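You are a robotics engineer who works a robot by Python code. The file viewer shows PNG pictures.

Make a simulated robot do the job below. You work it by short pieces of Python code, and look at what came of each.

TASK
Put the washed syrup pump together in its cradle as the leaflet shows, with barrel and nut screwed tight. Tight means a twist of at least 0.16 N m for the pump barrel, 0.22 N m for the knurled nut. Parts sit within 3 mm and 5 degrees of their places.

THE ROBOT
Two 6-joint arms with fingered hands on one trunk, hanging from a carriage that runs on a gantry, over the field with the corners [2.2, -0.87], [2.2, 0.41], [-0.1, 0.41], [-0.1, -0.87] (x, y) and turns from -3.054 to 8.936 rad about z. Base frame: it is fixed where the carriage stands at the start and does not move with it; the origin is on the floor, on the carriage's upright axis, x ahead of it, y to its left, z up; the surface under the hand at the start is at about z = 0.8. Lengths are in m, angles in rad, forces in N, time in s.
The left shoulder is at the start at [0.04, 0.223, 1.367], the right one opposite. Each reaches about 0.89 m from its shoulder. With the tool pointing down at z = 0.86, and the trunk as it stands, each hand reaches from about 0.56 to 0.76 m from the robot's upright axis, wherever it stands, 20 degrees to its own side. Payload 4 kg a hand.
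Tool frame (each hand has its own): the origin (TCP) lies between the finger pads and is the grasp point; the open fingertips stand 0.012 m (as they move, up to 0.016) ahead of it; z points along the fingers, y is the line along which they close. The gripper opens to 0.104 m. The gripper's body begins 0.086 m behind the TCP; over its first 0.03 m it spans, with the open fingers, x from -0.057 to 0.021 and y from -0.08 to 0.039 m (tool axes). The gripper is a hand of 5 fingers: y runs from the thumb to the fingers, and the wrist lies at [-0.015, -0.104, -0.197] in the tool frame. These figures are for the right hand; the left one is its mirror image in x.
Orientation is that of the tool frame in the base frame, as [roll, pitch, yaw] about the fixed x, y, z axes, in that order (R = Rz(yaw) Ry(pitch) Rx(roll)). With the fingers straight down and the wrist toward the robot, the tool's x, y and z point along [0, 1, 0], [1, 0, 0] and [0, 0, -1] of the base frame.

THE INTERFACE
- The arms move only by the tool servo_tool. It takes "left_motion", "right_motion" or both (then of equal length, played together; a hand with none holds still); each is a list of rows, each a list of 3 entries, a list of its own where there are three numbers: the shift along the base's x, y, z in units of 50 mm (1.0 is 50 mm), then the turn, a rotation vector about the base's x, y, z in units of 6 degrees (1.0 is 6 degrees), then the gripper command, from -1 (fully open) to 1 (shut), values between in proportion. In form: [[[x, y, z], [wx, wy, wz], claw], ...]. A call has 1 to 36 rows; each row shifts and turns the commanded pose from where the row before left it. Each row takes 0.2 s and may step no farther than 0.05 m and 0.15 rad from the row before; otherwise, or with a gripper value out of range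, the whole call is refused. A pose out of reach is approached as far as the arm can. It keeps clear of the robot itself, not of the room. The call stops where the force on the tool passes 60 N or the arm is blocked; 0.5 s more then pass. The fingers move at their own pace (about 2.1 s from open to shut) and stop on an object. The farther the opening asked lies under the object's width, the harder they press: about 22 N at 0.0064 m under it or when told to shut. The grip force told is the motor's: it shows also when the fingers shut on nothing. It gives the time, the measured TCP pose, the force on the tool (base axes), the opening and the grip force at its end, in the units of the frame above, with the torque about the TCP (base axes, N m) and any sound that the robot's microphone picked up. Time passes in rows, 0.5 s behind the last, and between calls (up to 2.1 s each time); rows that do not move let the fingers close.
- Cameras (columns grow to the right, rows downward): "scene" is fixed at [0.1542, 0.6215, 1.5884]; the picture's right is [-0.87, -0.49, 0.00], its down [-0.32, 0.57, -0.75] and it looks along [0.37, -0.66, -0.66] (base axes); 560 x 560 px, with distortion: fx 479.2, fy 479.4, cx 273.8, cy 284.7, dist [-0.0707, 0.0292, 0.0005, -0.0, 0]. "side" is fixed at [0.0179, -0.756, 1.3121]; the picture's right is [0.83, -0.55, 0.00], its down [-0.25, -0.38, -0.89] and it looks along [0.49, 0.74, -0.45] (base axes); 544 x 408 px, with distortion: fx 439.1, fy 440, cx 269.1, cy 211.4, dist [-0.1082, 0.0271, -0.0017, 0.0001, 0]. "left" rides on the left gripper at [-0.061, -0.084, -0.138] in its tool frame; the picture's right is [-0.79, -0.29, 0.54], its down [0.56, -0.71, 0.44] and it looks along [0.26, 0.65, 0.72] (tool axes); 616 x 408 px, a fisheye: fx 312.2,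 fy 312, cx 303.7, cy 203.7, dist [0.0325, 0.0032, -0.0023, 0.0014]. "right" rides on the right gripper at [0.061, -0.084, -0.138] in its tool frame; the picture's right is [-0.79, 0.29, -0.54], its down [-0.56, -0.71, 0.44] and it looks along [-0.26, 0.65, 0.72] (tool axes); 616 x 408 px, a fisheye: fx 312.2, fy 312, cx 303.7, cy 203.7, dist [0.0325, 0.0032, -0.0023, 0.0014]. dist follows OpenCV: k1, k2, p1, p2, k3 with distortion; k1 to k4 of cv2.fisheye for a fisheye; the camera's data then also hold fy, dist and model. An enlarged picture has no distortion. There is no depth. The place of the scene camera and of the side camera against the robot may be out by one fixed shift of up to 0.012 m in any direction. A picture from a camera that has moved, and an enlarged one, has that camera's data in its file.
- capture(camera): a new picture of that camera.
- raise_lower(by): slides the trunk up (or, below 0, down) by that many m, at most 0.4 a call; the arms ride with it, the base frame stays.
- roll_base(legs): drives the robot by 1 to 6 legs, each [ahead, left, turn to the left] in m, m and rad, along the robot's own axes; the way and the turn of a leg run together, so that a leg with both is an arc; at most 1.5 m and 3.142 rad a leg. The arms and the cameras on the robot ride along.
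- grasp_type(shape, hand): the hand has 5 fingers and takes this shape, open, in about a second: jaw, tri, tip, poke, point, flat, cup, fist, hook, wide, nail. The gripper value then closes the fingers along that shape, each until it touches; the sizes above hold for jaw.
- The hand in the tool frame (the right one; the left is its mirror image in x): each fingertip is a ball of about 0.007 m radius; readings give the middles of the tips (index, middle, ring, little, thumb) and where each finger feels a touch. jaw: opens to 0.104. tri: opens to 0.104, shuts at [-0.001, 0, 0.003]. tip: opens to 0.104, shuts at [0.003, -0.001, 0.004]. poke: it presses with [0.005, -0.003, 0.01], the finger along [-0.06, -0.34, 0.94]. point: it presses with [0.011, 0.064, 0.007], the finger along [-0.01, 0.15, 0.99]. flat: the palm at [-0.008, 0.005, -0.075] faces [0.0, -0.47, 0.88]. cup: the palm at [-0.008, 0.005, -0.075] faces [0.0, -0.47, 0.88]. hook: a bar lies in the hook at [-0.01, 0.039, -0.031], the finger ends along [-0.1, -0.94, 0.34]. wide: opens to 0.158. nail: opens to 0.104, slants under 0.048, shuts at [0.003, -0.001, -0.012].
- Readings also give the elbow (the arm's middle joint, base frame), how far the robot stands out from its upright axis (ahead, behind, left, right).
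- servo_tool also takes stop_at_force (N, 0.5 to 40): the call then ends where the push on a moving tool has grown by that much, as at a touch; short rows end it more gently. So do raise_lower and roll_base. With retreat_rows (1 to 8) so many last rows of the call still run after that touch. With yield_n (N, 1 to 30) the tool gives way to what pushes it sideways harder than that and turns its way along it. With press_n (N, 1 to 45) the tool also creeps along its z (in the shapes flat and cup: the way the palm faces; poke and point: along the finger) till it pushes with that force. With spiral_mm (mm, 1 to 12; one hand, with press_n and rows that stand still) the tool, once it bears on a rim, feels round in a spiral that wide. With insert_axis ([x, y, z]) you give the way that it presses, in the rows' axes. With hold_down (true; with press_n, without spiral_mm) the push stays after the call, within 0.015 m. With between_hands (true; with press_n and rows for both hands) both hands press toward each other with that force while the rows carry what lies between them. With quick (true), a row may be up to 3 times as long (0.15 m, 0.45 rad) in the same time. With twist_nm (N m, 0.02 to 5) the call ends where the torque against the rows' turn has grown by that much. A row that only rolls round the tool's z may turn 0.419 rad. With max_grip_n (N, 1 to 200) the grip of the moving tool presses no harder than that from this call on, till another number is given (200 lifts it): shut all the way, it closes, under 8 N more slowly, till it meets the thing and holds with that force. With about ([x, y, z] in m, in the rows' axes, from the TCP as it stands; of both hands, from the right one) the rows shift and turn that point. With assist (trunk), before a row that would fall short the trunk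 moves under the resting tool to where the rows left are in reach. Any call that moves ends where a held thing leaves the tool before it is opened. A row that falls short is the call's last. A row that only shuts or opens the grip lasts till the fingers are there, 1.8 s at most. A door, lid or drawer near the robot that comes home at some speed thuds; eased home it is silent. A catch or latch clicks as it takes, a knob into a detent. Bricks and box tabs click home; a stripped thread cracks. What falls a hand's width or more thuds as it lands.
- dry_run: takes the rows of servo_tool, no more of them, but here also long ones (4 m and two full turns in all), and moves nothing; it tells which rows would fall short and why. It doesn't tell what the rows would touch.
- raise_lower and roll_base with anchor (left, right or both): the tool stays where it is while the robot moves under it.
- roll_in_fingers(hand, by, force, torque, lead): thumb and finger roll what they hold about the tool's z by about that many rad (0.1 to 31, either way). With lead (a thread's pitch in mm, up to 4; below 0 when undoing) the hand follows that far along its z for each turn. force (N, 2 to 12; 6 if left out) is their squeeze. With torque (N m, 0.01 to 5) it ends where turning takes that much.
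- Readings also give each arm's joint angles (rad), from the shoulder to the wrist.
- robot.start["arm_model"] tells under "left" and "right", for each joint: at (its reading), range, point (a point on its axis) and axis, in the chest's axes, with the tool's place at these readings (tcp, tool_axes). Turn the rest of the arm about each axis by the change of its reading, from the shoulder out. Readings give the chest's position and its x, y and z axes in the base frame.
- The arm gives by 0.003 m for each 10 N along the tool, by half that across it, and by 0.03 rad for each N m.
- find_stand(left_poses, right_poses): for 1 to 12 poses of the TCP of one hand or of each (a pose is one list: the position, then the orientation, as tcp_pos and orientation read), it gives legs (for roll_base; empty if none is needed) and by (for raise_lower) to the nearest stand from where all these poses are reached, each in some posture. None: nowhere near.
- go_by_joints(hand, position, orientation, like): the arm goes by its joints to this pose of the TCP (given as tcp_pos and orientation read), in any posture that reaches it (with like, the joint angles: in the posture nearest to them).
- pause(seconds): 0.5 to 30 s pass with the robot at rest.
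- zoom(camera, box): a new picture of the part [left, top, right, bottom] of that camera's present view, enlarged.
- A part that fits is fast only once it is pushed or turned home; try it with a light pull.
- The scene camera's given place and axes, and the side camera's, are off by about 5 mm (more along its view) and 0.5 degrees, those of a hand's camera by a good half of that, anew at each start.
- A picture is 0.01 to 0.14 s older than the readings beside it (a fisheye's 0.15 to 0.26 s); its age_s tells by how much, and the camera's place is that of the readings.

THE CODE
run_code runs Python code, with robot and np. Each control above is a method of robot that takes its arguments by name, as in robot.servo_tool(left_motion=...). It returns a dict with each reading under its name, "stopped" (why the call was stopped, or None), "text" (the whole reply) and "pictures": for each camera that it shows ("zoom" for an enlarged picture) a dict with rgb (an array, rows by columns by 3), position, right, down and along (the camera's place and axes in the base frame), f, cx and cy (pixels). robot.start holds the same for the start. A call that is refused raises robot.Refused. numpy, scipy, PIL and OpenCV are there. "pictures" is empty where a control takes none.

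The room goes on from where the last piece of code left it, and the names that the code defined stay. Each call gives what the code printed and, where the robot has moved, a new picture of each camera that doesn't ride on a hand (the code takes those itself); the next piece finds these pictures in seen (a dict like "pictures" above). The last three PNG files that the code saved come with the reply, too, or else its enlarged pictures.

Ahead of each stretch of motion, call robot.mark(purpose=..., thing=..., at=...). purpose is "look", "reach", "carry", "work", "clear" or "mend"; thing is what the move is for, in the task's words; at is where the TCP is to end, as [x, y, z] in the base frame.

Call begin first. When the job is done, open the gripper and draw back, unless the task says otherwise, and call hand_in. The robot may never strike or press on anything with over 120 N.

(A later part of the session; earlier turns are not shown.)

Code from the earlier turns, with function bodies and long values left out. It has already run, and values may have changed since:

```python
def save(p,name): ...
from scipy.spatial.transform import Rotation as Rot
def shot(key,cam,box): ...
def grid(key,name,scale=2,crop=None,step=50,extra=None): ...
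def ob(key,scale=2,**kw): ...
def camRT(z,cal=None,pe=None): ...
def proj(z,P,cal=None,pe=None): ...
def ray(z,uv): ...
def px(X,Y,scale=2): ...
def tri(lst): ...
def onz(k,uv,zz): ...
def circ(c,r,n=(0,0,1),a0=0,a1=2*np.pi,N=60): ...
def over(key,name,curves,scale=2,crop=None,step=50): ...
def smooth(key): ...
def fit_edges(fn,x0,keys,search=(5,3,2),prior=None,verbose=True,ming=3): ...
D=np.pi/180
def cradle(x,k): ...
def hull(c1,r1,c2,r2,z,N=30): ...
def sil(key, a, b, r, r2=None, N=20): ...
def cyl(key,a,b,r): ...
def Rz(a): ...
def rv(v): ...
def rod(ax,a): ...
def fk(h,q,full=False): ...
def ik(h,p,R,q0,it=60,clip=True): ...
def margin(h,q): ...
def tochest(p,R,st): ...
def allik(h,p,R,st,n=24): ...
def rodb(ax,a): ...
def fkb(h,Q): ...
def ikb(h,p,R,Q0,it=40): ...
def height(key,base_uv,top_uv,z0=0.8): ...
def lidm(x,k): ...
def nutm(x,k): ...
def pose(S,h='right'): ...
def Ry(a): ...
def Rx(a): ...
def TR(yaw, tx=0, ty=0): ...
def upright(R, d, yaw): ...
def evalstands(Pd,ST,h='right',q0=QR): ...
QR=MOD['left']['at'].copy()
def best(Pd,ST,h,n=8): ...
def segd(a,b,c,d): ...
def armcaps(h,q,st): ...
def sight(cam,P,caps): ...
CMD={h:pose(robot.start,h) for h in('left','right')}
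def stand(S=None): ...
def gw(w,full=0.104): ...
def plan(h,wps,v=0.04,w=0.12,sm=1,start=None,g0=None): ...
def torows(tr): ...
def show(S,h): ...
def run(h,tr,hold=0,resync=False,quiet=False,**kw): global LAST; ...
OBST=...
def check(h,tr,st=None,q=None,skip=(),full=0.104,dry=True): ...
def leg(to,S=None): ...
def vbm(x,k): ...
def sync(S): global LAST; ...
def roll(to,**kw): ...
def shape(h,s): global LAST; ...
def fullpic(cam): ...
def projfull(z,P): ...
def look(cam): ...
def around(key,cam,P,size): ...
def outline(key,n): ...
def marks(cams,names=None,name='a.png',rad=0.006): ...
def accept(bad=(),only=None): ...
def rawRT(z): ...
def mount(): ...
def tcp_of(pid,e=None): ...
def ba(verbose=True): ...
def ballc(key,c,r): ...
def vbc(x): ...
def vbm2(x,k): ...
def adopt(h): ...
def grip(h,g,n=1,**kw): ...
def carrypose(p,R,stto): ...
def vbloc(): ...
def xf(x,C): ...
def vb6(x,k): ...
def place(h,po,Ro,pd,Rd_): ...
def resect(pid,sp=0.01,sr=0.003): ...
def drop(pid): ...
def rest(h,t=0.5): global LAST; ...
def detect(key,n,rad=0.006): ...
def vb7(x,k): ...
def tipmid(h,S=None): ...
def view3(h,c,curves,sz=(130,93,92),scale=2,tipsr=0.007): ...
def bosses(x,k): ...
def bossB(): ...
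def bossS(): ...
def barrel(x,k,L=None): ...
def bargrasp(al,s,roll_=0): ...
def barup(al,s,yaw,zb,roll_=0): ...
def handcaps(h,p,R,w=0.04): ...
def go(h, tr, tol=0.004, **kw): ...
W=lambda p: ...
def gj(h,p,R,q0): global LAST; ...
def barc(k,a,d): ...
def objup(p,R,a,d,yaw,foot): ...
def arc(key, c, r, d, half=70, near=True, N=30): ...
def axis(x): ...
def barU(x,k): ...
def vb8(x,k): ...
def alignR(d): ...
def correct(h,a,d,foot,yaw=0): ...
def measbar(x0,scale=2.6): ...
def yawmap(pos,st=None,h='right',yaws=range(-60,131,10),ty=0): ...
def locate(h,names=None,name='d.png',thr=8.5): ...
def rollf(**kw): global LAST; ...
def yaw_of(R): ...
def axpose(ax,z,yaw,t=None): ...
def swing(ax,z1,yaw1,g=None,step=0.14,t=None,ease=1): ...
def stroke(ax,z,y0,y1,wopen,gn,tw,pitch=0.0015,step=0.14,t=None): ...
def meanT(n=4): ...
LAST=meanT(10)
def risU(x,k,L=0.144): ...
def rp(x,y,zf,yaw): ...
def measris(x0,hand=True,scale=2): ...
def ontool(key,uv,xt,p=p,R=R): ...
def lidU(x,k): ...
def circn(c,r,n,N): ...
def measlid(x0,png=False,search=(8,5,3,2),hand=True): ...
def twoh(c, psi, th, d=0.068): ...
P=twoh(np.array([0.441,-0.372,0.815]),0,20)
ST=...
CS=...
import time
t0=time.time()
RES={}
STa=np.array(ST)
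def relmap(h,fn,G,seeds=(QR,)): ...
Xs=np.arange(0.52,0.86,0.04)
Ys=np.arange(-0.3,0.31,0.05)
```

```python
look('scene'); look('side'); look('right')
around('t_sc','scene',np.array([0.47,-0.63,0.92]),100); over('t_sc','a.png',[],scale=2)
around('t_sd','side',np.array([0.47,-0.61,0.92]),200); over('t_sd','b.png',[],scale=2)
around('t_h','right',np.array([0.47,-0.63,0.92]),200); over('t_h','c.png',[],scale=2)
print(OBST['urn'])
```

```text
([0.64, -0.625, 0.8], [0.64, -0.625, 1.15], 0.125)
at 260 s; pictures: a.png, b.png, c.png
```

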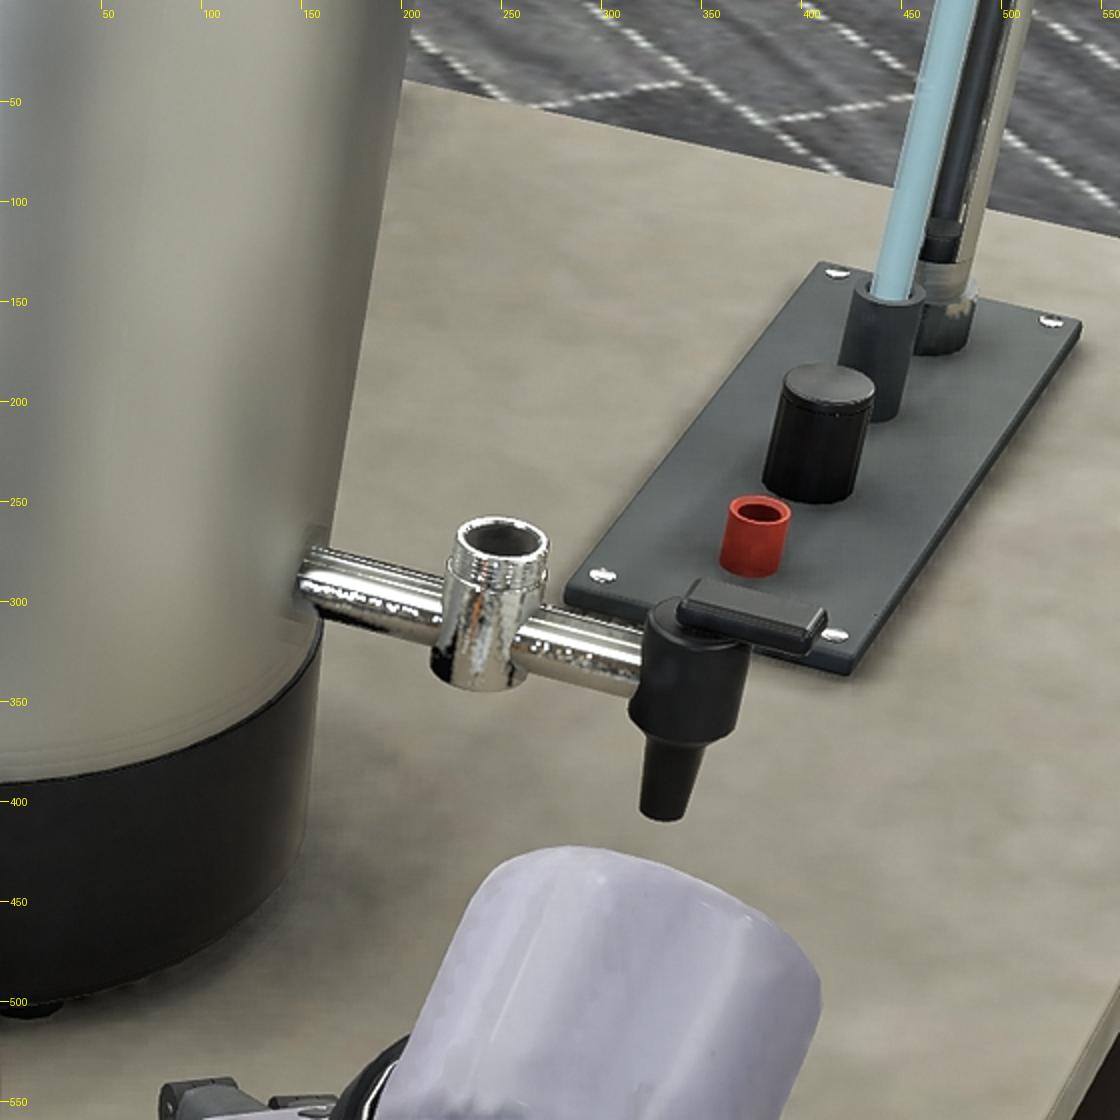

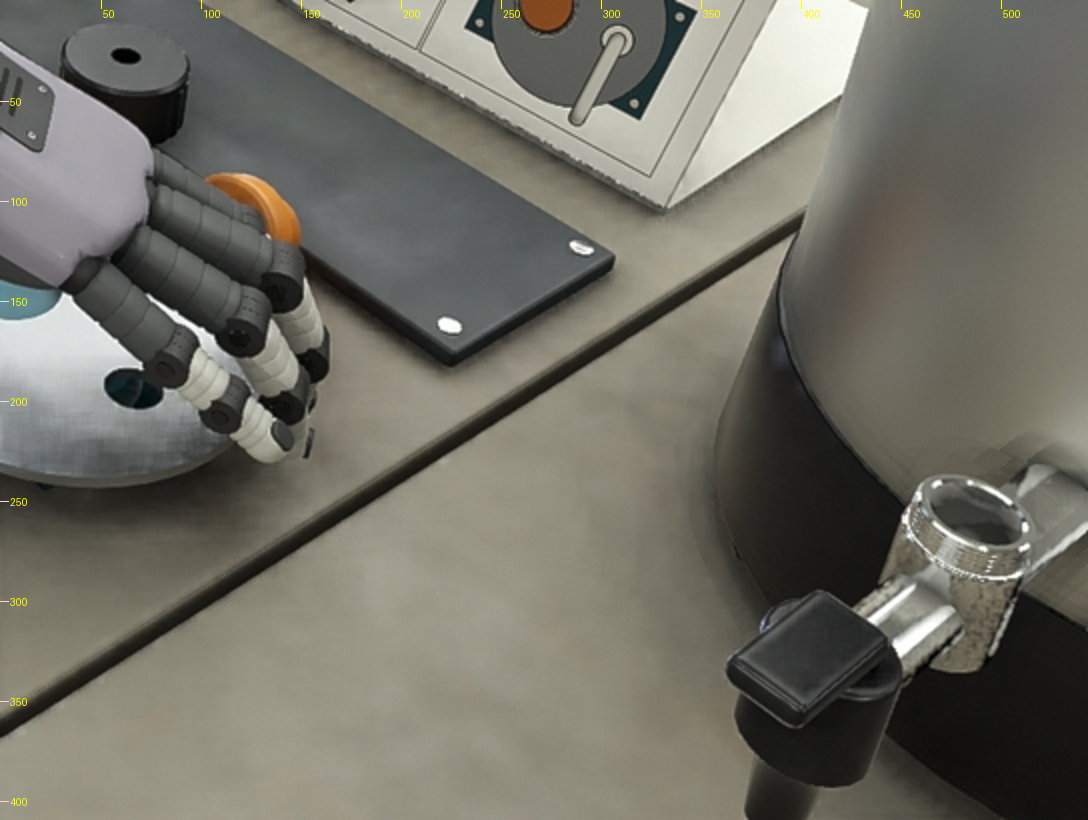

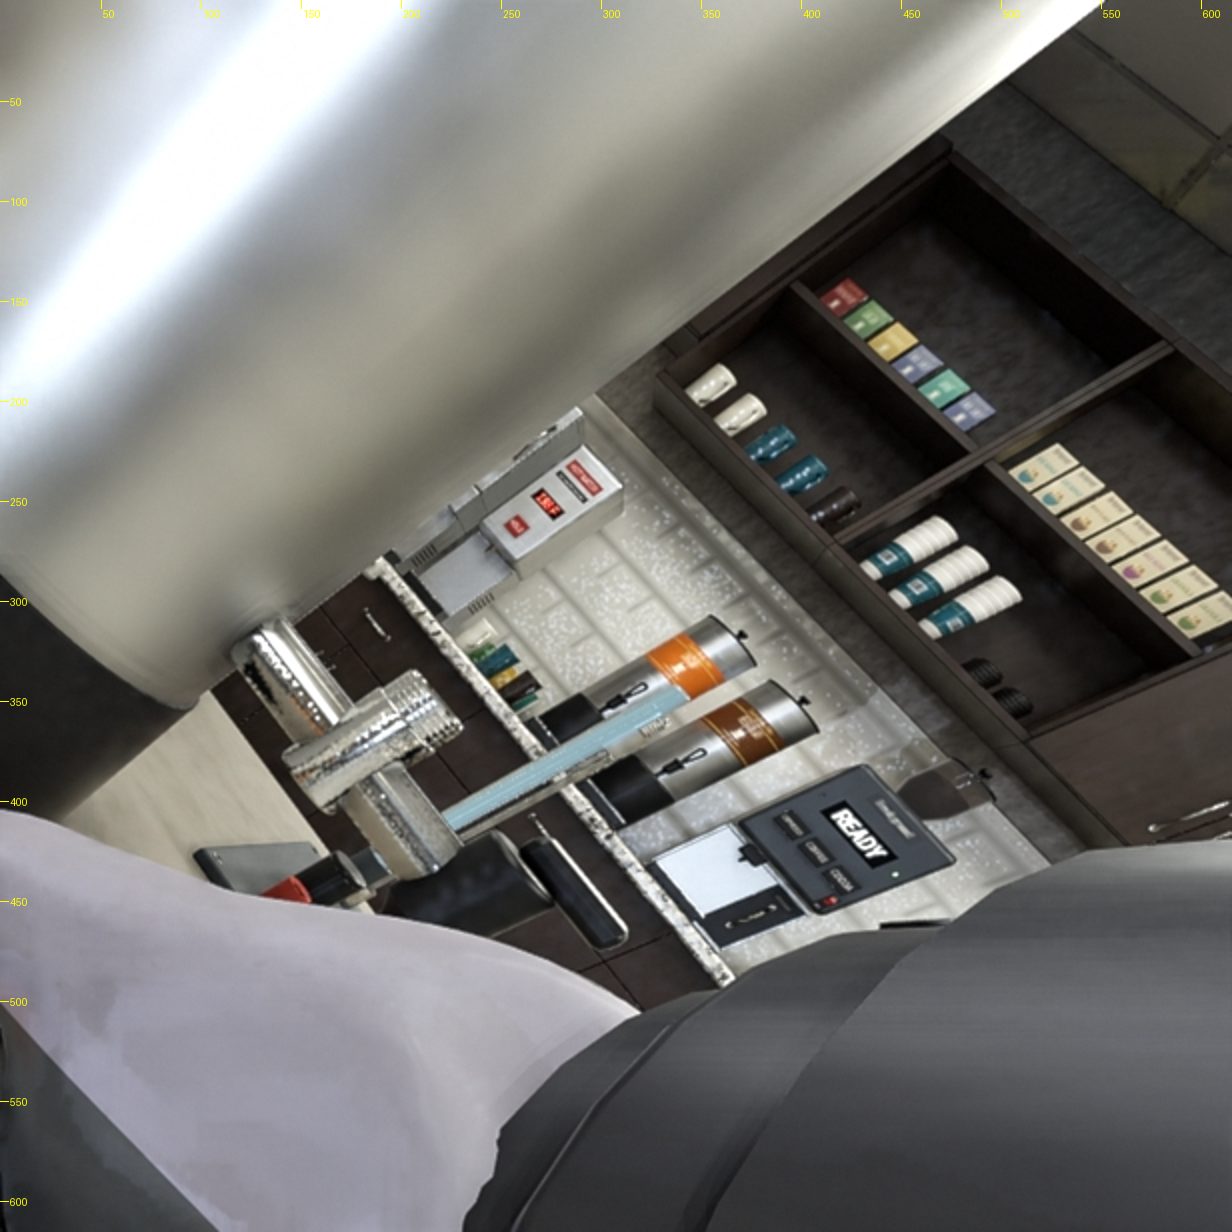

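```python
print('gauge top',tri([('t_sc',px(502,540)),('t_sd',px(972,512))]))
print('lever',tri([('t_sc',px(755,606)),('t_sd',px(808,648))]))
print('pipe root',tri([('t_sc',px(305,580)),('t_h',px(262,640))]))
for z in (0.80,): print('blue tube foot',onz('t_sc',px(870,400),0.808),'clear',onz('t_sc',px(940,335),0.808))
# knob model
def knobm(x,k):
    c=x[:3]; d=np.array([np.cos(x[3])*np.cos(x[4]),np.sin(x[3])*np.cos(x[4]),np.sin(x[4])])
    return c,d
around('k_sc','scene',np.array([0.54,-0.366,0.82]),50); around('k_h','right',np.array([0.54,-0.366,0.82]),80); around('k_sd','side',np.array([0.54,-0.366,0.82]),50)
over('k_sc','a.png',[],scale=2); over('k_h','b.png',[],scale=2)
```

```text
gauge top [ 0.481  -0.6151  0.93  ]
lever [ 0.4137 -0.6155  0.9294]
pipe root [ 0.5293 -0.6114  0.9071]
blue tube foot [ 0.4713 -0.9975  0.808 ] clear [ 0.465 -1.055  0.808]
at 260 s; pictures: a.png, b.png
```

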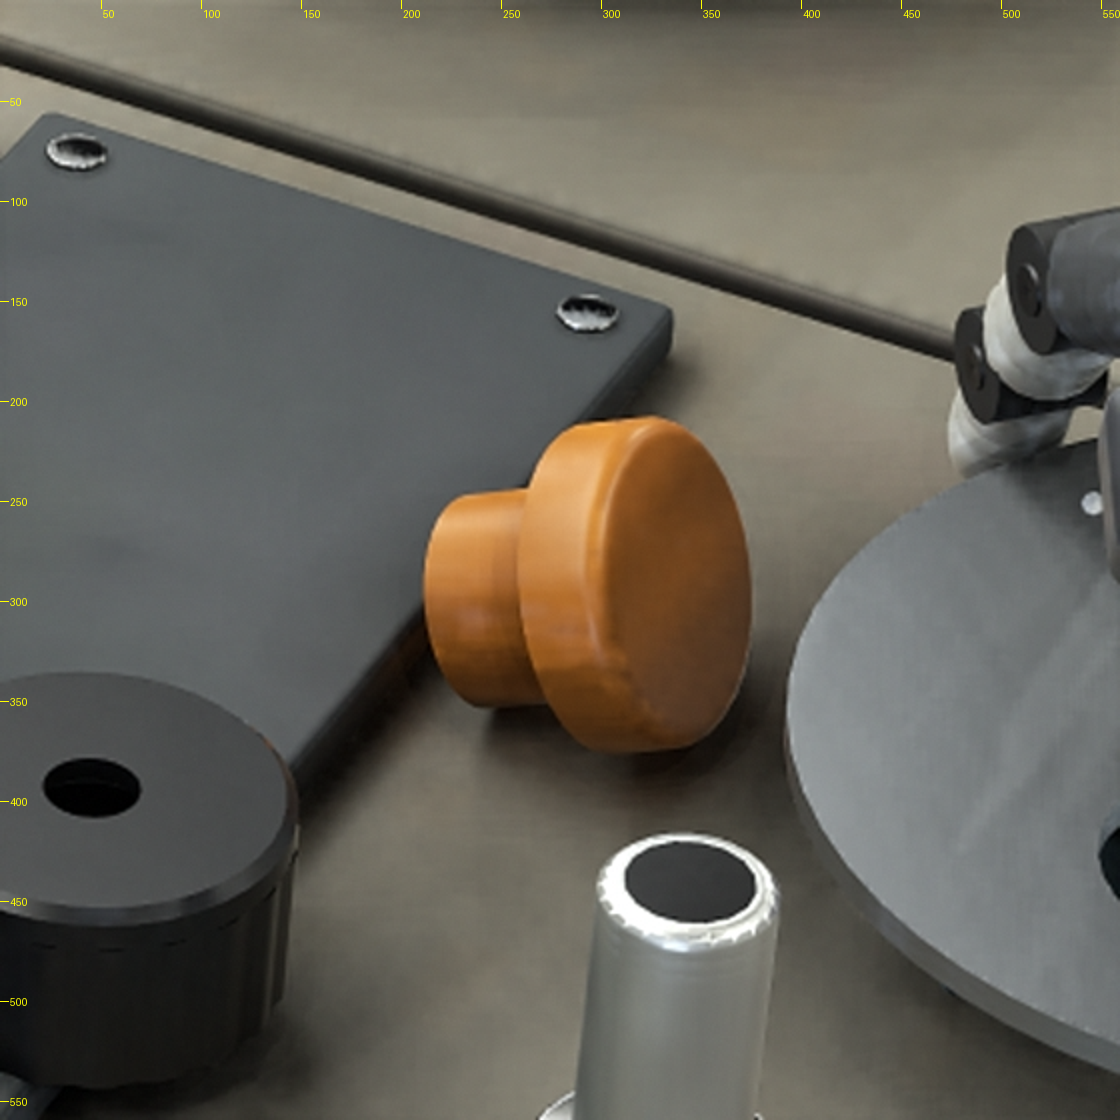

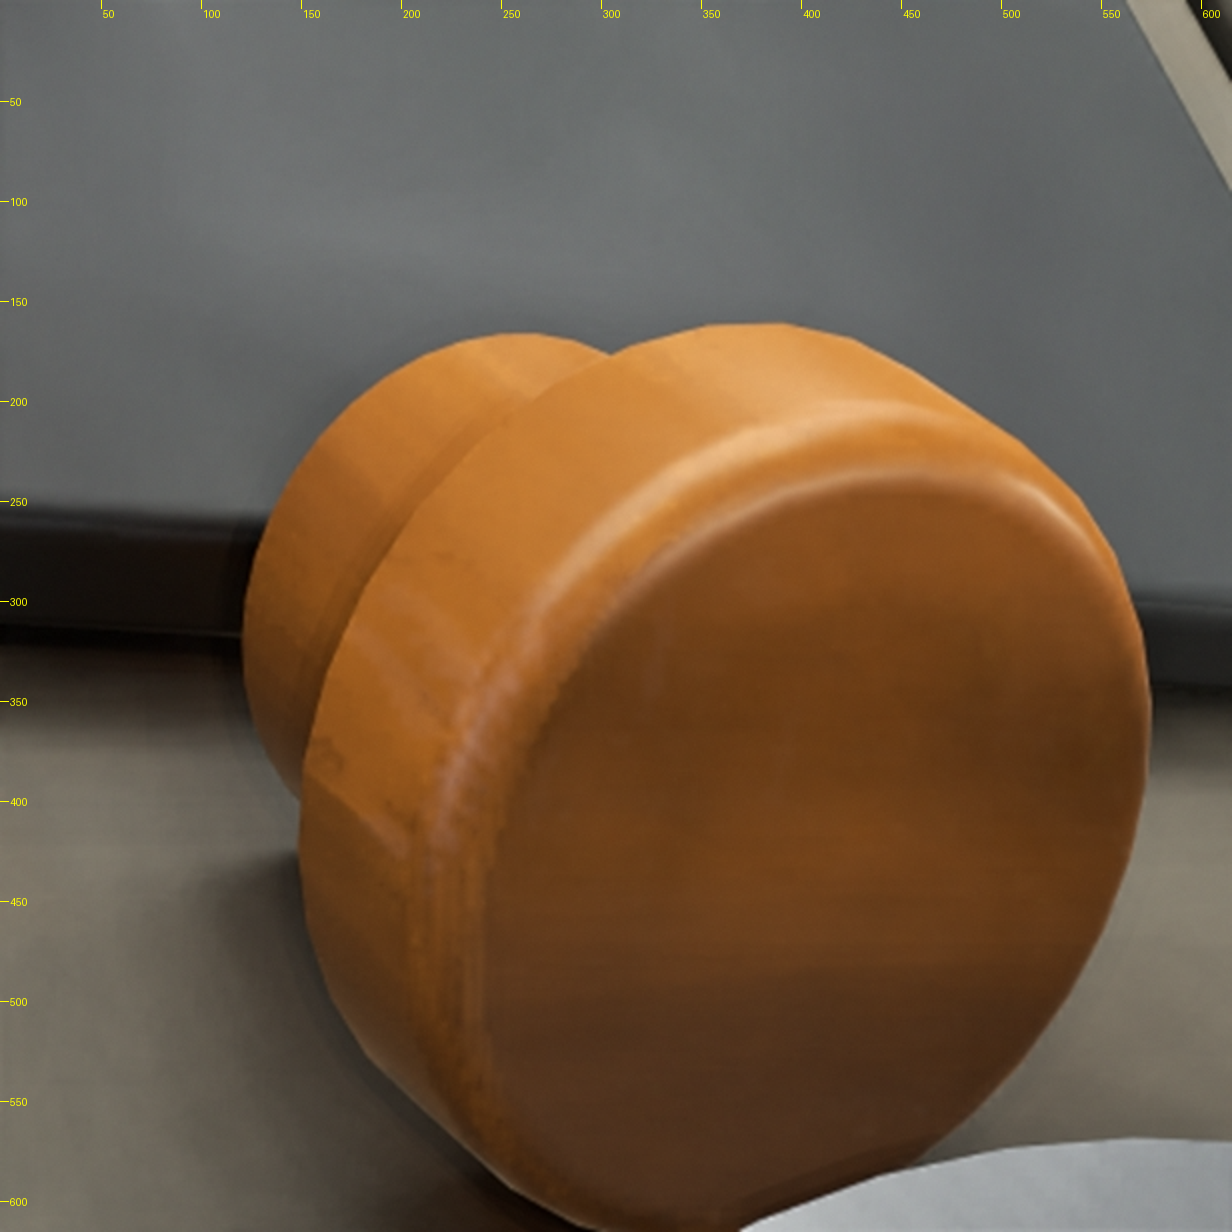

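```python
OBST['tap']=(np.array([0.41,-0.6155,0.918]),np.array([0.53,-0.613,0.912]),0.021)
OBST['tapn']=(np.array([0.425,-0.6155,0.86]),np.array([0.425,-0.6155,0.91]),0.018)
OBST['knob']=(np.array([0.532,-0.366,0.82]),np.array([0.541,-0.366,0.82]),0.019)
OBST['peg']=(np.array([0.472,-0.235,0.80]),np.array([0.472,-0.235,0.814]),0.008)
OBST['nut']=(np.array([0.5616,-0.282,0.81]),np.array([0.5616,-0.282,0.818]),0.026)
def twoh(c,psi,thL,thR,d=0.064):
    u=np.array([-np.sin(psi*D),np.cos(psi*D),0])
    return {'left':(c+d*u,TR(psi,0,-thL)),'right':(c-d*u,TR(psi,0,thR))}
ST=[(-0.1,y,a*D,z) for y in np.arange(-0.8,0.42,0.04) for a in range(-45,46,5) for z in (1.29,1.38,1.465)]
STa=np.array(ST)
CS={'pick':(0.441,-0.372,0.812),'lift':(0.441,-0.372,0.998),'over':(0.431,-0.0906,0.998),'set':(0.431,-0.0906,0.925)}
for psi,thL,thR in ((5,38,24),(12,38,22),(12,40,35)):
    sc=[]
    for h in ('left','right'):
        E=evalstands({k:twoh(np.array(c),psi,thL,thR)[h] for k,c in CS.items()},ST,h,QR)
        sc+= [np.minimum(E[k][0],E[k][1]*8) for k in CS]
    sc=np.array(sc); RES[psi,thL,thR]=sc
    for nm,idx in (('pick',[0,4]),('pick+lift',[0,1,4,5]),('over+set',[2,3,6,7])):
        s=sc[idx].min(0)
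        for sg in (-1,0,1):
            m=(STa[:,2]/D<-12) if sg<0 else (STa[:,2]/D>12) if sg>0 else (abs(STa[:,2]/D)<12)
            o=np.argsort(-np.where(m,s,-9))[:2]
            print(psi,thL,thR,nm,[(tuple(np.round([STa[i,1],STa[i,2]/D,STa[i,3]],2).tolist()),round(float(s[i]),2)) for i in o])
```

```text
5 38 24 pick [((-0.2, -25.0, 1.38), 0.15), ((-0.24, -20.0, 1.38), 0.14)]
5 38 24 pick [((-0.36, 0.0, 1.46), 0.23), ((-0.32, -5.0, 1.46), 0.22)]
5 38 24 pick [((-0.52, 25.0, 1.38), 0.17), ((-0.48, 20.0, 1.38), 0.16)]
5 38 24 pick+lift [((-0.2, -25.0, 1.38), 0.03), ((-0.24, -20.0, 1.38), 0.02)]
5 38 24 pick+lift [((-0.36, 0.0, 1.46), 0.1), ((-0.4, 5.0, 1.46), 0.1)]
5 38 24 pick+lift [((-0.52, 25.0, 1.38), 0.04), ((-0.6, 35.0, 1.29), 0.02)]
5 38 24 over+set [((0.12, -30.0, 1.46), 0.08), ((0.08, -25.0, 1.46), 0.08)]
5 38 24 over+set [((-0.08, 0.0, 1.46), 0.1), ((-0.12, 5.0, 1.46), 0.08)]
5 38 24 over+set [((-0.28, 30.0, 1.46), 0.11), ((-0.24, 25.0, 1.46), 0.1)]
12 38 22 pick [((-0.28, -15.0, 1.38), 0.14), ((-0.24, -20.0, 1.38), 0.13)]
12 38 22 pick [((-0.44, 10.0, 1.46), 0.23), ((-0.4, 5.0, 1.46), 0.21)]
12 38 22 pick [((-0.48, 15.0, 1.46), 0.22), ((-0.44, 15.0, 1.46), 0.18)]
12 38 22 pick+lift [((-0.32, -20.0, 1.38), -1.0), ((-0.32, -20.0, 1.46), -1.0)]
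12 38 22 pick+lift [((-0.44, 10.0, 1.46), 0.09), ((-0.4, 5.0, 1.46), 0.06)]
12 38 22 pick+lift [((-0.48, 15.0, 1.46), 0.11), ((-0.6, 30.0, 1.38), 0.07)]
12 38 22 over+set [((0.0, -15.0, 1.46), 0.04), ((0.08, -30.0, 1.46), 0.02)]
12 38 22 over+set [((-0.16, 10.0, 1.46), 0.09), ((-0.12, 5.0, 1.46), 0.06)]
12 38 22 over+set [((-0.32, 30.0, 1.46), 0.1), ((-0.4, 40.0, 1.38), 0.09)]
12 40 35 pick [((-0.32, -15.0, 1.38), 0.17), ((-0.28, -15.0, 1.38), 0.16)]
12 40 35 pick [((-0.44, 5.0, 1.46), 0.27), ((-0.48, 10.0, 1.46), 0.26)]
12 40 35 pick [((-0.56, 25.0, 1.38), 0.22), ((-0.52, 20.0, 1.38), 0.21)]
12 40 35 pick+lift [((-0.32, -15.0, 1.38), 0.05), ((-0.28, -20.0, 1.29), 0.01)]
12 40 35 pick+lift [((-0.44, 5.0, 1.46), 0.15), ((-0.48, 10.0, 1.46), 0.14)]
12 40 35 pick+lift [((-0.48, 15.0, 1.46), 0.13), ((-0.56, 25.0, 1.38), 0.12)]
12 40 35 over+set [((0.0, -20.0, 1.46), 0.1), ((-0.04, -15.0, 1.46), 0.09)]
12 40 35 over+set [((-0.12, 0.0, 1.46), 0.15), ((-0.16, 5.0, 1.46), 0.14)]
12 40 35 over+set [((-0.32, 30.0, 1.46), 0.18), ((-0.28, 25.0, 1.46), 0.17)]
at 260 s; pictures: none, as the robot has not moved
```

```python
def drivecheck(h,pR,st0,st1,q,n=12,anch=True,w=0.05):
    out=[]; worst={}
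    pc0,Rc0=tochest(*pR,st0)
    for f in np.linspace(0,1,n+1):
        st=tuple(np.array(st0)+(np.array(st1)-np.array(st0))*f)
        if anch: p,R=pR; pc,Rc=tochest(p,R,st)
        else: pc,Rc=pc0,Rc0; p=Rz(st[2])@pc+[st[0],st[1],st[3]]; R=Rz(st[2])@Rc
        Q,e,mg,sv=ikb(h,pc[None],Rc[None],q[None],30); dq=np.abs(Q[0]-q).max(); q=Q[0]
        out.append('%.2f/%.3f/%.2f'%(mg[0] if e[0]<3e-4 else -1,sv[0],dq))
        for nn,a,b,r in armcaps(h,q,st)+handcaps(h,p,R,w):
            for o,(c,d_,ro) in OBST.items():
                dd=segd(a,b,np.array(c,float),np.array(d_,float))-r-ro; o='leaf' if o.startswith('leaf') else o
                if o not in worst or dd<worst[o][0]: worst[o]=(round(float(dd),3),nn,round(f,2))
    print(h,out,{k:v for k,v in worst.items() if v[0]<0.08},q.round(2),p.round(3)); return q,(p,R)
st0=stand(); st0h=st0[:3]+(1.465,)
qR=np.array(LAST['right_joint angles']); qL=np.array(LAST['left_joint angles'])
pA=(np.array([0.441,-0.363,0.918]),TR(-50,-1.7))
st1=(-0.095,-0.08,6*D,1.465); st2=(-0.098,-0.41,6*D,1.465)
q,_=drivecheck('right',pA,st0h,st1,qR)
qL1,pL1=drivecheck('left',(CMD['left'][0]+[0,0,0.1],CMD['left'][1]),st0h,st1,qL,anch=False)
PSI,THL,THR=10,35,26
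pre=twoh(np.array([0.441,-0.372,0.87]),PSI,THL,THR,0.08)
tr=plan('right',[(pre['right'][0],pre['right'][1],0)],start=pA)
q=check('right',tr,st=st1,q=q)
q,_=drivecheck('right',pre['right'],st1,st2,q)
qL2,pL2=drivecheck('left',pL1,st1,st2,qL1,anch=False)
tr=plan('left',[((0.33,-0.2,0.98),TR(20,0,-25),0),(pre['left'][0],pre['left'][1],0)],start=pL2)
qL3=check('left',tr,st=st2,q=qL2)
fin=twoh(np.array([0.441,-0.372,0.8125]),PSI,THL,THR,0.070)
for h,q_ in (('left',qL3),('right',q)):
    check(h,plan(h,[(fin[h][0],fin[h][1],0)],start=pre[h]),st=st2,q=q_)
print(robot.find_stand(left_poses=[list(twoh(np.array(c),PSI,THL,THR)['left'][0])+list(Rot.from_matrix(fin['left'][1]).as_euler('xyz')) for c in (CS['pick'],CS['lift'])],right_poses=[list(twoh(np.array(c),PSI,THL,THR)['right'][0])+list(Rot.from_matrix(fin['right'][1]).as_euler('xyz')) for c in (CS['pick'],CS['lift'])])['text'])
# overlay the capsule model on the present side picture
look('side'); around('sd','side',np.array([0.37,-0.28,0.95]),200)
cv=[]
for n,a,b,r in armcaps('right',qR,st0)[2:]+handcaps('right',*CMD['right'],0.155)[:2]:
    cv+=[(ballc('sd',a,r),(255,0,0)),(ballc('sd',b,r),(0,255,0))]
over('sd','a.png',cv,scale=2)
```

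```text
right ['0.94/0.075/0.06', '1.05/0.087/0.10', '1.04/0.098/0.08', '0.99/0.108/0.07', '0.93/0.113/0.06', '0.87/0.114/0.07', '0.80/0.115/0.07', '0.73/0.115/0.07', '0.65/0.115/0.07', '0.58/0.114/0.08', '0.50/0.113/0.08', '0.43/0.111/0.08', '0.36/0.110/0.08'] {} [ 0.15 -0.05  0.    1.35 -0.65 -1.16  1.14] [ 0.441 -0.363  0.918]
left ['0.12/0.013/0.11', '0.12/0.013/0.00', '0.12/0.013/0.00', '0.12/0.013/0.00', '0.12/0.013/0.00', '0.12/0.013/0.00', '0.12/0.013/0.00', '0.12/0.013/0.00', '0.12/0.013/0.00', '0.12/0.013/0.00', '0.12/0.013/0.00', '0.12/0.013/0.00', '0.12/0.013/0.00'] {} [-0.52  1.23  0.    2.39  0.83 -0.81  0.23] [0.236 0.283 1.106]
rows 11 margin 0.36 sv 0.051 ikerr 0.0000 dq 0.26 q [ 0.32  0.51  0.    0.91  1.26 -0.93 -0.58] {'urn': (0.045, 'lit', 11), 'tap': (0.042, 'wr6', 11), 'tapn': (0.05, 'palm2', 11)}
right ['0.87/0.051/0.00', '0.87/0.059/0.10', '0.82/0.066/0.08', '0.77/0.071/0.08', '0.72/0.076/0.08', '0.66/0.080/0.08', '0.60/0.084/0.08', '0.54/0.087/0.07', '0.48/0.090/0.07', '0.42/0.092/0.07', '0.37/0.094/0.07', '0.31/0.094/0.07', '0.25/0.095/0.06'] {'urn': (0.045, 'lit', np.float64(0.0)), 'tap': (0.042, 'wr6', np.float64(0.0)), 'tapn': (0.05, 'palm2', np.float64(1.0)), 'knob': (0.071, 'ix1', np.float64(1.0))} [ 0.23 -0.15  0.    1.21  0.37 -0.82 -0.1 ] [ 0.455 -0.451  0.87 ]
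left ['0.12/0.013/0.00', '0.12/0.013/0.00', '0.12/0.013/0.00', '0.12/0.013/0.00', '0.12/0.013/0.00', '0.12/0.013/0.00', '0.12/0.013/0.00', '0.12/0.013/0.00', '0.12/0.013/0.00', '0.12/0.013/0.00', '0.12/0.013/0.00', '0.12/0.013/0.00', '0.12/0.013/0.00'] {} [-0.52  1.23  0.    2.39  0.83 -0.81  0.23] [ 0.233 -0.047  1.106]
rows 14 margin 0.12 sv 0.013 ikerr 0.0000 dq 0.28 q [ 0.16 -0.2   0.    1.24  0.4  -0.71  0.03] {'riser': (0.042, 'lit', 11), 'peg': (0.051, 'md1', 14), 'table': (0.057, 'lit', 14)}
rows 3 margin 0.20 sv 0.056 ikerr 0.0000 dq 0.16 q [ 0.27 -0.18  0.    0.91  0.56 -0.51 -0.14] {'nut': (0.053, 'md1', 1), 'spout': (0.058, 'lit', 3), 'peg': (0.015, 'lit', 3), 'table': (-0.0, 'lit', 3)}
rows 3 margin 0.25 sv 0.065 ikerr 0.0000 dq 0.16 q [ 0.32 -0.14  0.    0.89  0.48 -0.61 -0.23] {'urn': (0.045, 'lit', 0), 'tap': (0.018, 'wr6', 3), 'tapn': (0.028, 'wr6', 3), 'knob': (0.047, 'ix1', 2), 'table': (0.008, 'lit', 3)}
legs: None
by: None
at 260 s; pictures: scene, side, a.png
```

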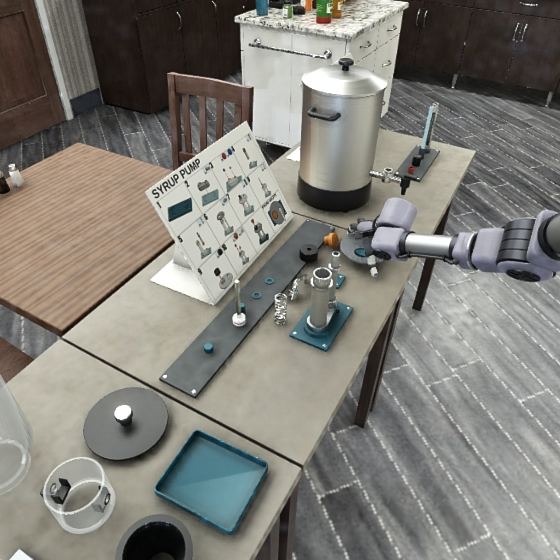

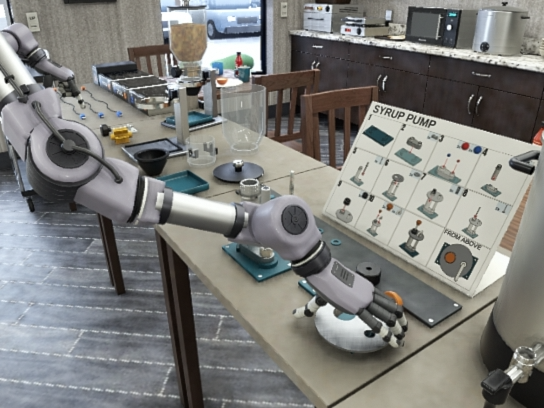

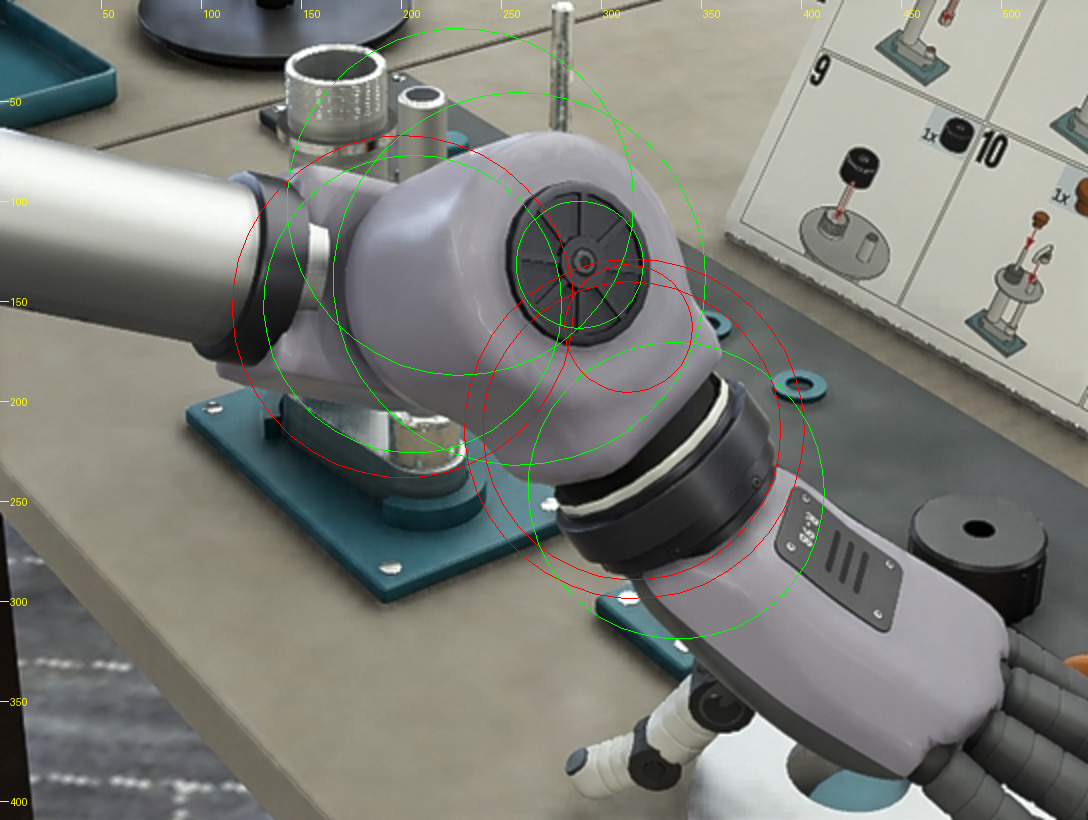

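```python
def pl(pR): return [float(v) for v in pR[0]]+[float(v) for v in Rot.from_matrix(pR[1]).as_euler('xyz')]
def fs(L=None,Rr=None):
    kw={}
    if L: kw['left_poses']=[pl(x) for x in L]
    if Rr: kw['right_poses']=[pl(x) for x in Rr]
    r=robot.find_stand(**kw); 
    if r.get('legs') is None: return None
    x,y,th,z=stand()
    for a,l,t in r['legs']:
        d=np.array([a,l]) if abs(t)<1e-6 else np.array([[np.sin(t),-(1-np.cos(t))],[1-np.cos(t),np.sin(t)]])/t@np.array([a,l])
        d=Rz(th)[:2,:2]@d; x+=d[0]; y+=d[1]; th+=t
    return (round(x,3),round(y,3),round(th/D,1),round(z+(r['by'] or 0),3))
for nm in CS:
    T=twoh(np.array(CS[nm]),PSI,THL,THR)
    print(nm,'L',fs(L=[T['left']]),'R',fs(Rr=[T['right']]),'both',fs([T['left']],[T['right']]))
for d in (0.08,0.10,0.13):
    for nm in ('pick','over'):
        T=twoh(np.array(CS[nm]),PSI,THL,THR,d); print(d,nm,fs([T['left']],[T['right']]))
```

```text
pick L (np.float64(-0.059), np.float64(-0.254), -4.8, 1.365) R (np.float64(-0.025), np.float64(-0.019), 10.3, 1.265) both (np.float64(-0.032), np.float64(-0.401), 10.3, 1.365)
lift L (np.float64(-0.099), np.float64(0.12), -49.7, 1.365) R (np.float64(-0.099), np.float64(-0.04), 10.3, 1.365) both None
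over L (np.float64(-0.098), np.float64(-0.101), 10.3, 1.365) R (-0.079, 0.276, 10.3, 1.365) both (np.float64(-0.098), np.float64(-0.101), 10.3, 1.365)
set L (np.float64(-0.078), np.float64(0.276), -49.7, 1.365) R (-0.079, 0.276, 10.3, 1.265) both (np.float64(-0.099), np.float64(-0.04), -4.8, 1.365)
0.08 pick (np.float64(0.042), np.float64(-0.388), 10.3, 1.365)
0.08 over (np.float64(-0.012), np.float64(-0.093), 10.3, 1.365)
0.1 pick (np.float64(-0.045), np.float64(-0.327), 10.3, 1.365)
0.1 over (np.float64(-0.098), np.float64(-0.075), 10.3, 1.365)
0.13 pick (np.float64(0.028), np.float64(-0.314), 10.3, 1.365)
0.13 over (np.float64(-0.099), np.float64(-0.04), 10.3, 1.365)
at 260 s; pictures: scene, side
```

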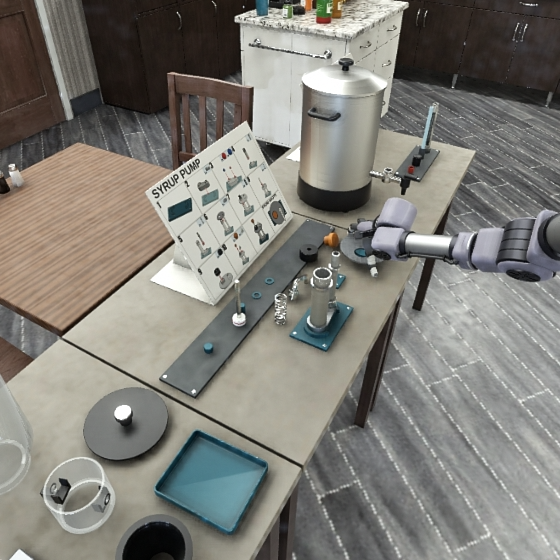

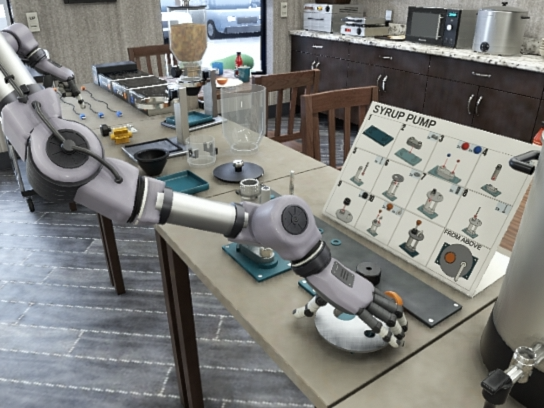

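```python
QO=np.array([-0.83,2.06,0,2.23,0.14,-0.62,1.94])
SEEDS=[QO,np.array([-0.6,1.33,0,2.39,0.77,-0.7,0.34]),np.array([-0.3,2.3,0,2.3,-0.5,-0.6,2.4]),np.array([0.5,2.4,0,2.3,-1,-1.0,2.6])]
Xs=np.arange(0.40,0.70,0.04); Ys=np.arange(-0.3,0.31,0.05)
for th in (26,):
  for Z in (-0.37,-0.467,-0.55,-0.65):
    G=[(X,Y) for X in Xs for Y in Ys]
    s,q=relmap('right',lambda g:twoh(np.array([g[0],g[1],Z]),0,th,th)['right'],G,SEEDS+[QR])
    print('th',th,'Z',Z,' Y=',Ys.round(2))
    for X,row,qq in zip(Xs,s.reshape(len(Xs),-1),q.reshape(len(Xs),-1,7)): print('  X %.2f'%X,' '.join('%5.2f%s'%(v,'o' if a[1]>1.2 else ' ') for v,a in zip(row,qq)))
    print(q[G.index((Xs[2],Ys[6]))].round(2))
```

```text
th 26 Z -0.37  Y= [-0.3  -0.25 -0.2  -0.15 -0.1  -0.05 -0.    0.05  0.1   0.15  0.2   0.25  0.3 ]
  X 0.40 -1.00   0.24   0.17   0.14   0.15  -1.00  -1.00  -1.00  -1.00  -1.00  -1.00  -1.00  -1.00 
  X 0.44  0.42   0.34   0.28   0.26   0.26   0.03  -1.00  -1.00  -1.00  -1.00  -1.00  -1.00  -1.00 
  X 0.48  0.53   0.46   0.40   0.38   0.32   0.09  -1.00  -1.00  -1.00  -1.00  -1.00  -1.00  -1.00 
  X 0.52  0.67   0.59   0.54   0.52   0.33   0.13  -1.00  -1.00  -1.00  -1.00  -1.00  -1.00  -1.00 
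  X 0.56  0.76   0.70   0.63   0.51   0.34   0.17   0.02  -1.00  -1.00  -1.00  -1.00  -1.00  -1.00 
  X 0.60  0.73   0.69   0.64   0.50   0.35   0.21   0.07  -1.00  -1.00  -1.00  -1.00  -1.00  -1.00 
  X 0.64  0.73   0.71   0.61   0.48   0.36   0.23   0.11   0.00  -1.00  -1.00  -1.00  -1.00  -1.00 
  X 0.68  0.60   0.68   0.58   0.47   0.36   0.25   0.15   0.05  -1.00  -1.00  -1.00  -1.00  -1.00 
[0. 0. 0. 0. 0. 0. 0.]
th 26 Z -0.467  Y= [-0.3  -0.25 -0.2  -0.15 -0.1  -0.05 -0.    0.05  0.1   0.15  0.2   0.25  0.3 ]
  X 0.40  0.54   0.47   0.41   0.38   0.32   0.09  -1.00  -1.00  -1.00  -1.00  -1.00  -1.00  -1.00 
  X 0.44  0.64   0.57   0.52   0.49   0.33   0.13  -1.00  -1.00  -1.00  -1.00  -1.00  -1.00  -1.00 
  X 0.48  0.74   0.68   0.63   0.52   0.34   0.16  -1.00  -1.00  -1.00  -1.00  -1.00  -1.00  -1.00 
  X 0.52  0.77   0.81   0.66   0.51   0.35   0.19   0.04  -1.00  -1.00  -1.00  -1.00  -1.00  -1.00 
  X 0.56  0.77   0.76   0.63   0.49   0.35   0.22   0.09  -1.00  -1.00  -1.00  -1.00  -1.00  -1.00 
  X 0.60  0.71   0.71   0.60   0.48   0.36   0.24   0.12   0.02  -1.00  -1.00  -1.00  -1.00  -1.00 
  X 0.64  0.57   0.68   0.58   0.47   0.37   0.26   0.16   0.06  -1.00  -1.00  -1.00  -1.00  -1.00 
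  X 0.68  0.26   0.46   0.56   0.47   0.37   0.28   0.18   0.10   0.02  -1.00  -1.00  -1.00  -1.00 
[0. 0. 0. 0. 0. 0. 0.]
th 26 Z -0.55  Y= [-0.3  -0.25 -0.2  -0.15 -0.1  -0.05 -0.    0.05  0.1   0.15  0.2   0.25  0.3 ]
  X 0.40  0.59   0.68   0.67   0.52   0.35   0.17   0.01  -1.00  -1.00  -1.00  -1.00  -1.00  -1.00 
  X 0.44  0.64   0.71   0.67   0.51   0.35   0.19   0.05  -1.00  -1.00  -1.00  -1.00  -1.00  -1.00 
  X 0.48  0.66   0.73   0.64   0.50   0.36   0.22   0.08  -1.00  -1.00  -1.00  -1.00  -1.00  -1.00 
  X 0.52  0.65   0.72   0.62   0.49   0.36   0.23   0.11   0.00  -1.00  -1.00  -1.00  -1.00  -1.00 
  X 0.56  0.60   0.68   0.59   0.48   0.37   0.25   0.14   0.04  -1.00  -1.00  -1.00  -1.00  -1.00 
  X 0.60  0.45   0.58   0.58   0.47   0.37   0.27   0.17   0.08  -1.00  -1.00  -1.00  -1.00  -1.00 
  X 0.64 -1.00   0.34   0.48   0.47   0.38   0.28   0.19   0.11   0.04  -1.00  -1.00  -1.00  -1.00 
  X 0.68 -1.00  -1.00  -1.00   0.13   0.25   0.26   0.18  -1.00  -1.00  -1.00  -1.00  -1.00  -1.00 
[-0.01 -0.32  0.    1.6   0.14 -0.94 -0.  ]
th 26 Z -0.65  Y= [-0.3  -0.25 -0.2  -0.15 -0.1  -0.05 -0.    0.05  0.1   0.15  0.2   0.25  0.3 ]
  X 0.40  0.49   0.54   0.60   0.50   0.37   0.25   0.13   0.02  -1.00  -1.00  -1.00  -1.00  -1.00 
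  X 0.44  0.49   0.54   0.59   0.49   0.37   0.26   0.15   0.04  -1.00  -1.00  -1.00  -1.00  -1.00 
  X 0.48  0.44   0.51   0.57   0.49   0.38   0.27   0.17   0.07  -1.00  -1.00  -1.00  -1.00  -1.00 
  X 0.52  0.30   0.43   0.51   0.48   0.38   0.28   0.19   0.10   0.02  -1.00  -1.00  -1.00  -1.00 
  X 0.56 -1.00   0.19   0.35   0.43   0.38   0.29   0.21   0.12   0.05  -1.00  -1.00  -1.00  -1.00 
  X 0.60 -1.00  -1.00  -1.00  -1.00   0.15   0.17  -1.00  -1.00  -1.00  -1.00  -1.00  -1.00  -1.00 
  X 0.64 -1.00  -1.00  -1.00  -1.00  -1.00  -1.00  -1.00  -1.00  -1.00  -1.00  -1.00  -1.00  -1.00 
  X 0.68 -1.00  -1.00  -1.00  -1.00  -1.00  -1.00  -1.00  -1.00  -1.00  -1.00  -1.00  -1.00  -1.00 
[ 0.07 -0.24  0.    1.19  0.28 -0.62 -0.09]
at 260 s; pictures: none, as the robot has not moved
```

```python
def joints(h,q,st):
    p,R,P,A=fk(h,q,True); Rc=Rz(st[2]); o=np.array([st[0],st[1],st[3]]); return P@Rc.T+o,A@Rc.T,Rc@p+o
P_,A_,pt=joints('right',qR,st0); print(pt-CMD['right'][0]); P_=P_+(CMD['right'][0]-pt)
p,R=CMD['right']
print('P5 tool',R.T@(P_[5]-p),'A5',R.T@A_[5],'P6',R.T@(P_[6]-p),'A6',R.T@A_[6])
o,d=ray('sd',px(585,262))
M=np.c_[A_[5],-d]; s=np.linalg.lstsq(M,o-P_[5],rcond=None)[0]; print('wheel at',s[0],'miss',np.linalg.norm(M@s-(o-P_[5])), 'flange axis at',(P_[6]-P_[5])@A_[5])
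def housing(P_,A_,s0,s1,r):
    a=A_[5]; u=np.cross(a,A_[6]); u/=np.linalg.norm(u); v=np.cross(a,u); t=np.linspace(0,2*np.pi,40)
    return [P_[5]+a*s_+r*(np.cos(t)[:,None]*u+np.sin(t)[:,None]*v) for s_ in (s0,s1)]
sg=np.sign(s[0])
look('scene'); around('sc','scene',np.array([0.37,-0.28,0.99]),110)
cv=[(c,(255,0,0)) for c in housing(P_,A_,s[0]-sg*0.008,s[0]-sg*0.07,0.042)]
over('sd','a.png',cv,scale=2); over('sc','b.png',cv,scale=2)
```

```text
[ 0.0024  0.0012 -0.001 ]
P5 tool [-0.0153 -0.1046 -0.1971] A5 [-0.5403  0.6721 -0.5064] P6 [-0.0152 -0.0715 -0.1532] A6 [0.0013 0.6024 0.7982]
wheel at 0.036900620408960375 miss 3.531239221898335e-05 flange axis at 1.8290117697281093e-05
at 260 s; pictures: a.png, b.png
```

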